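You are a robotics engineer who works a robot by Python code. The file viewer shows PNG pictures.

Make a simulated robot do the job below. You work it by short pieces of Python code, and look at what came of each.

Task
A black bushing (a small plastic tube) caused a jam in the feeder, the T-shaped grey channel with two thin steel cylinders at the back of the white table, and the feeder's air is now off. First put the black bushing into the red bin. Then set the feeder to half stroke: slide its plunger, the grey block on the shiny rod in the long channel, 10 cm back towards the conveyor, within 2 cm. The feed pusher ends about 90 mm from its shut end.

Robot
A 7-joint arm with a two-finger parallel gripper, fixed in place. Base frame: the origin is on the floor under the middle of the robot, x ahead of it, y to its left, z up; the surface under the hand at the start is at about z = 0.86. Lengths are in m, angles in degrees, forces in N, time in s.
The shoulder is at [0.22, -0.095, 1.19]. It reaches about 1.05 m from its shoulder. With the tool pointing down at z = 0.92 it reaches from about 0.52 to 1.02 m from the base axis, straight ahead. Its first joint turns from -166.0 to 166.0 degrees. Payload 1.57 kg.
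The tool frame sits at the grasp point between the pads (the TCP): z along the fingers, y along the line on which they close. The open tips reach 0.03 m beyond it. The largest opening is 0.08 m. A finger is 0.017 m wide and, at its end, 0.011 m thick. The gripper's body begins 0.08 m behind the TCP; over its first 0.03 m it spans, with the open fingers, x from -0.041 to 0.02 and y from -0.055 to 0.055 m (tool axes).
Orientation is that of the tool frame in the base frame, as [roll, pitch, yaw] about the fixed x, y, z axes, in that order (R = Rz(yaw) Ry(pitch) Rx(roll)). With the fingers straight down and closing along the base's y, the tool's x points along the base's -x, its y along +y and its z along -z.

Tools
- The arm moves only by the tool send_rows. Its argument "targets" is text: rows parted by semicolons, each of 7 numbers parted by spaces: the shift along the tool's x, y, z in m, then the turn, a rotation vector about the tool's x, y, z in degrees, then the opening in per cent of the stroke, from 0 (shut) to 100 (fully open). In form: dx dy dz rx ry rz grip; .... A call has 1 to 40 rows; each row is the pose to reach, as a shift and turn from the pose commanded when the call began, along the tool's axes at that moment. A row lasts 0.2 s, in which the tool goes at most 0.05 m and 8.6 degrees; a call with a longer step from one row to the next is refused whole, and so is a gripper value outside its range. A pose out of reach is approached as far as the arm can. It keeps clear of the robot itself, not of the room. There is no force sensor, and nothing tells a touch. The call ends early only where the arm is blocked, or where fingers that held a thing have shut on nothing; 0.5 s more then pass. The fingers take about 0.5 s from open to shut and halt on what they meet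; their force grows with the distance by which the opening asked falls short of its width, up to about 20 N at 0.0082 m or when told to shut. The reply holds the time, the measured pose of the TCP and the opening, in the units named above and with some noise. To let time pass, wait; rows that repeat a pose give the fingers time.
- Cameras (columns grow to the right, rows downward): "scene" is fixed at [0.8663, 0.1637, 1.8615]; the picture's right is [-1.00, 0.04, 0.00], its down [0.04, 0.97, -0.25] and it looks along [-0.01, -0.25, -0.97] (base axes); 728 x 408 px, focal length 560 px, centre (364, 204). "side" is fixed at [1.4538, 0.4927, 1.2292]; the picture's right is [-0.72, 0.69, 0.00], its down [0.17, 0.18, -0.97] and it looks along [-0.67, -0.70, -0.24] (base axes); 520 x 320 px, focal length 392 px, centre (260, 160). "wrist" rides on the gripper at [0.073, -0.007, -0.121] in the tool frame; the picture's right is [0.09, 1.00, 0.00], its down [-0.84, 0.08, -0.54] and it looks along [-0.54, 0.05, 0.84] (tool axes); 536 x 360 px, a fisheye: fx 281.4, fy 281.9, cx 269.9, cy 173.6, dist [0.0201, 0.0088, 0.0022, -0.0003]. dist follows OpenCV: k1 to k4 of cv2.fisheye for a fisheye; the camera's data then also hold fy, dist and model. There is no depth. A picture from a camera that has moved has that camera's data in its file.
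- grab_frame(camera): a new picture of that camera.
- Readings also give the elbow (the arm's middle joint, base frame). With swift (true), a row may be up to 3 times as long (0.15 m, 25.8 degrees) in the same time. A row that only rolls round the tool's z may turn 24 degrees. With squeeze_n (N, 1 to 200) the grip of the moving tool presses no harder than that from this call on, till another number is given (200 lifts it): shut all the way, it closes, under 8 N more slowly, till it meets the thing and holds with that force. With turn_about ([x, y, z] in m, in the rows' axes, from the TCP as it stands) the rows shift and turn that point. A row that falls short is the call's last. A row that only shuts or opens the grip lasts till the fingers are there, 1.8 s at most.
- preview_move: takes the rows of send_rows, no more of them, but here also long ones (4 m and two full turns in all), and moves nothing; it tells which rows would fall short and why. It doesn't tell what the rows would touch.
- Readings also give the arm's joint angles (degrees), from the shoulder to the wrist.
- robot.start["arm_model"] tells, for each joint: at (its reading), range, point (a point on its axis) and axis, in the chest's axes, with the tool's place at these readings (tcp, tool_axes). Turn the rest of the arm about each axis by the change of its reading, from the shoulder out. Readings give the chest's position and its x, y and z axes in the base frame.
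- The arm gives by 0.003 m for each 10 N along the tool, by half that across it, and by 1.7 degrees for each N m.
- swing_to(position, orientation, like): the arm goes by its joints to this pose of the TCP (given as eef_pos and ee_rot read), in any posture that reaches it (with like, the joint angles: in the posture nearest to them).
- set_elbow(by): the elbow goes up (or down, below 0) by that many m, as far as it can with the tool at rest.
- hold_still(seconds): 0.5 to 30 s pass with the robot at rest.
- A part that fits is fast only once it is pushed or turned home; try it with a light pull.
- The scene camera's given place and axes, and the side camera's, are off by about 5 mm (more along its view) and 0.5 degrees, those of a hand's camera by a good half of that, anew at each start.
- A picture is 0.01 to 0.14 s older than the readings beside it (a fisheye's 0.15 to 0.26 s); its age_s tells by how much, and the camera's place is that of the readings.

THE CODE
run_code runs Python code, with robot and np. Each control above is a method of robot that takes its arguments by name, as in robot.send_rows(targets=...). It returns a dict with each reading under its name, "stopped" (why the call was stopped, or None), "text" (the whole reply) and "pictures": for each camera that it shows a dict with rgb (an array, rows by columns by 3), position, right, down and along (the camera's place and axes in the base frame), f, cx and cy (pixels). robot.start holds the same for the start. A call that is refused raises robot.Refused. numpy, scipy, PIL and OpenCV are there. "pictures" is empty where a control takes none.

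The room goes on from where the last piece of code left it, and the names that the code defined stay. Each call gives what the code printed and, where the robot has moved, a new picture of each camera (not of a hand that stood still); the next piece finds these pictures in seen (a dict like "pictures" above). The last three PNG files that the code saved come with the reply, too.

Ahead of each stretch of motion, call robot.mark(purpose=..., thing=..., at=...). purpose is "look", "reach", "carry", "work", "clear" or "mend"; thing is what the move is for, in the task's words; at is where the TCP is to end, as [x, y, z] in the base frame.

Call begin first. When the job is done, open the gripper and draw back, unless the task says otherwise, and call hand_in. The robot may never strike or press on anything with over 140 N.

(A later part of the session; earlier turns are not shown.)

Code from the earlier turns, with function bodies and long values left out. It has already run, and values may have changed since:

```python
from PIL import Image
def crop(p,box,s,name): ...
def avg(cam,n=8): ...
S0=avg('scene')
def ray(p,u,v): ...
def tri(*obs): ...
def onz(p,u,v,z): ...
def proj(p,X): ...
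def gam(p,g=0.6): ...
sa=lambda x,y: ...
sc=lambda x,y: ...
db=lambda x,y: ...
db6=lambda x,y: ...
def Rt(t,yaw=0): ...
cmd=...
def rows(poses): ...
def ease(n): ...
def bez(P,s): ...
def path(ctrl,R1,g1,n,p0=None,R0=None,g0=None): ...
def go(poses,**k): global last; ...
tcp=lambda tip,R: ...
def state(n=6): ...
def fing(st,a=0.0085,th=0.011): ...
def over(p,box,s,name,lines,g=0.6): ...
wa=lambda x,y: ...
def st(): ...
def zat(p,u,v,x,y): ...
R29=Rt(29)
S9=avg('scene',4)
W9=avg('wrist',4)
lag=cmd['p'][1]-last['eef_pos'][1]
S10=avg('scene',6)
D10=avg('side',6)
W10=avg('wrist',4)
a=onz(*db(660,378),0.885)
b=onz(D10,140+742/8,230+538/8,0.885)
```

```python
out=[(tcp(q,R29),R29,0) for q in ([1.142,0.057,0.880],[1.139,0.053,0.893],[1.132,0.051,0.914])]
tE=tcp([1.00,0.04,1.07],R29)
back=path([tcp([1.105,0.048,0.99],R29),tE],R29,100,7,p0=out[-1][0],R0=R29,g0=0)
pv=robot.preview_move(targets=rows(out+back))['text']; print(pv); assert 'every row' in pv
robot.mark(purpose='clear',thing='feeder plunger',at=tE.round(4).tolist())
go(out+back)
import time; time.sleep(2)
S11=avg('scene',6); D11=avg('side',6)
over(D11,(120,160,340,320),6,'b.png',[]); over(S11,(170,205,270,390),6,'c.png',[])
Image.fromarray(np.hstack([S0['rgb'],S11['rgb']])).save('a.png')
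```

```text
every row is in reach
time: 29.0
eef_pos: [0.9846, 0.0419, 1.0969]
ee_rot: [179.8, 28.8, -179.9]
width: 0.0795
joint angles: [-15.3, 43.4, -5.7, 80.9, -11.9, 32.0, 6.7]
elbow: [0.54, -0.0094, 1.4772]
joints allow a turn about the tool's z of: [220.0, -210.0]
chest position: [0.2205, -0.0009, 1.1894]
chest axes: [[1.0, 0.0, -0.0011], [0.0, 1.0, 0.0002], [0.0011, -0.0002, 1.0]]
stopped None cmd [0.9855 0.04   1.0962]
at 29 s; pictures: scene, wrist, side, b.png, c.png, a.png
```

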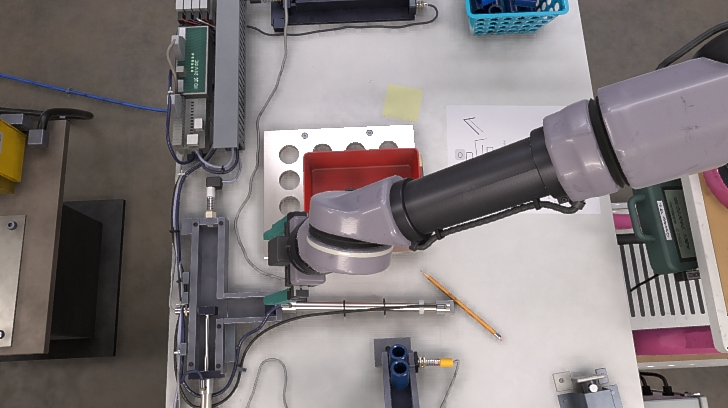

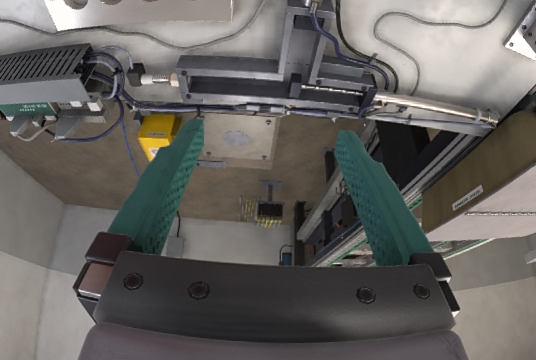

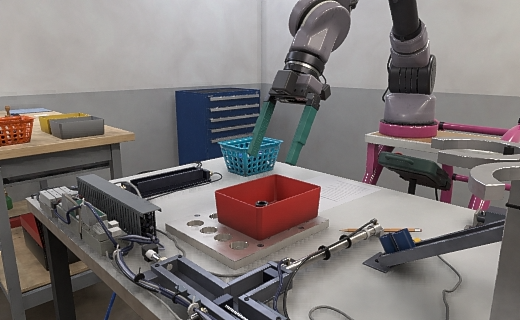

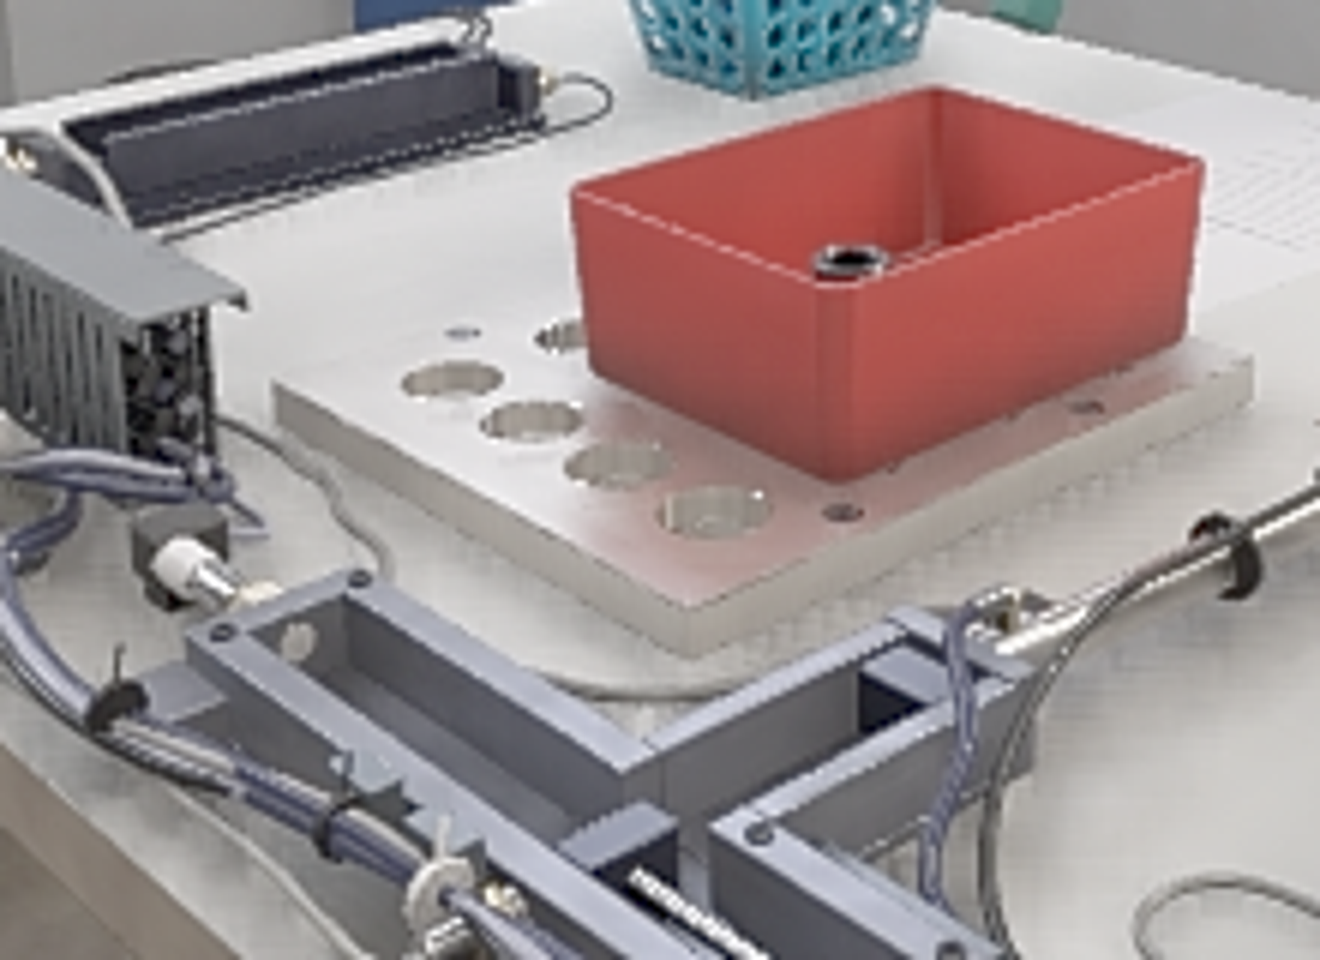

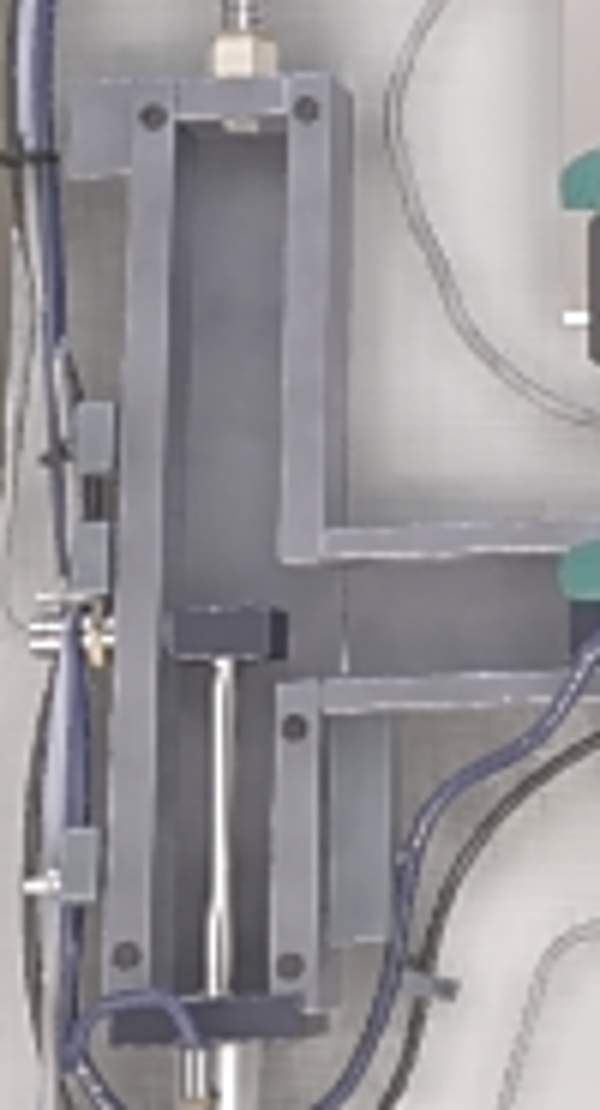

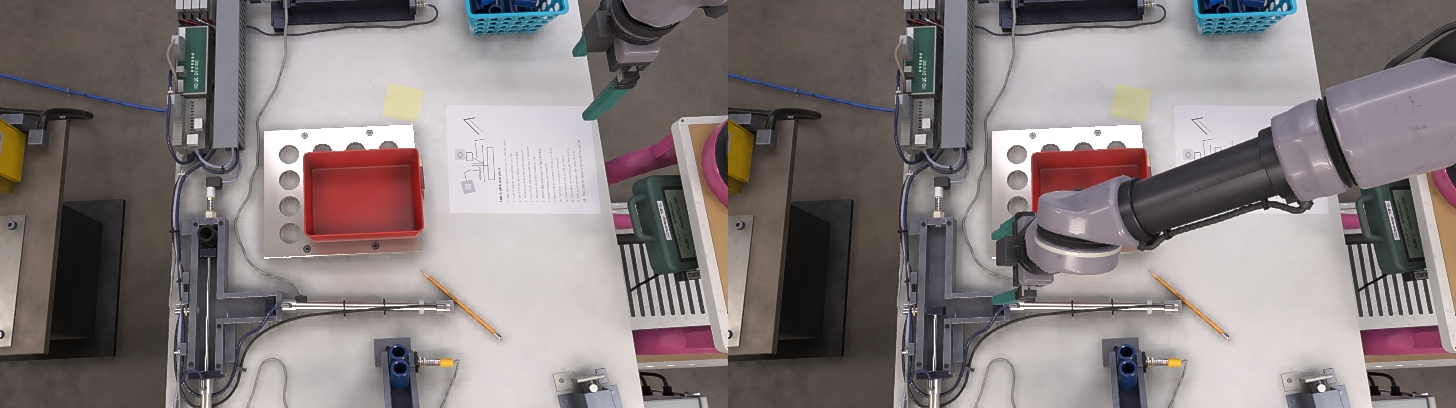

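Request:
hand_in()

```text
Handed in.
```

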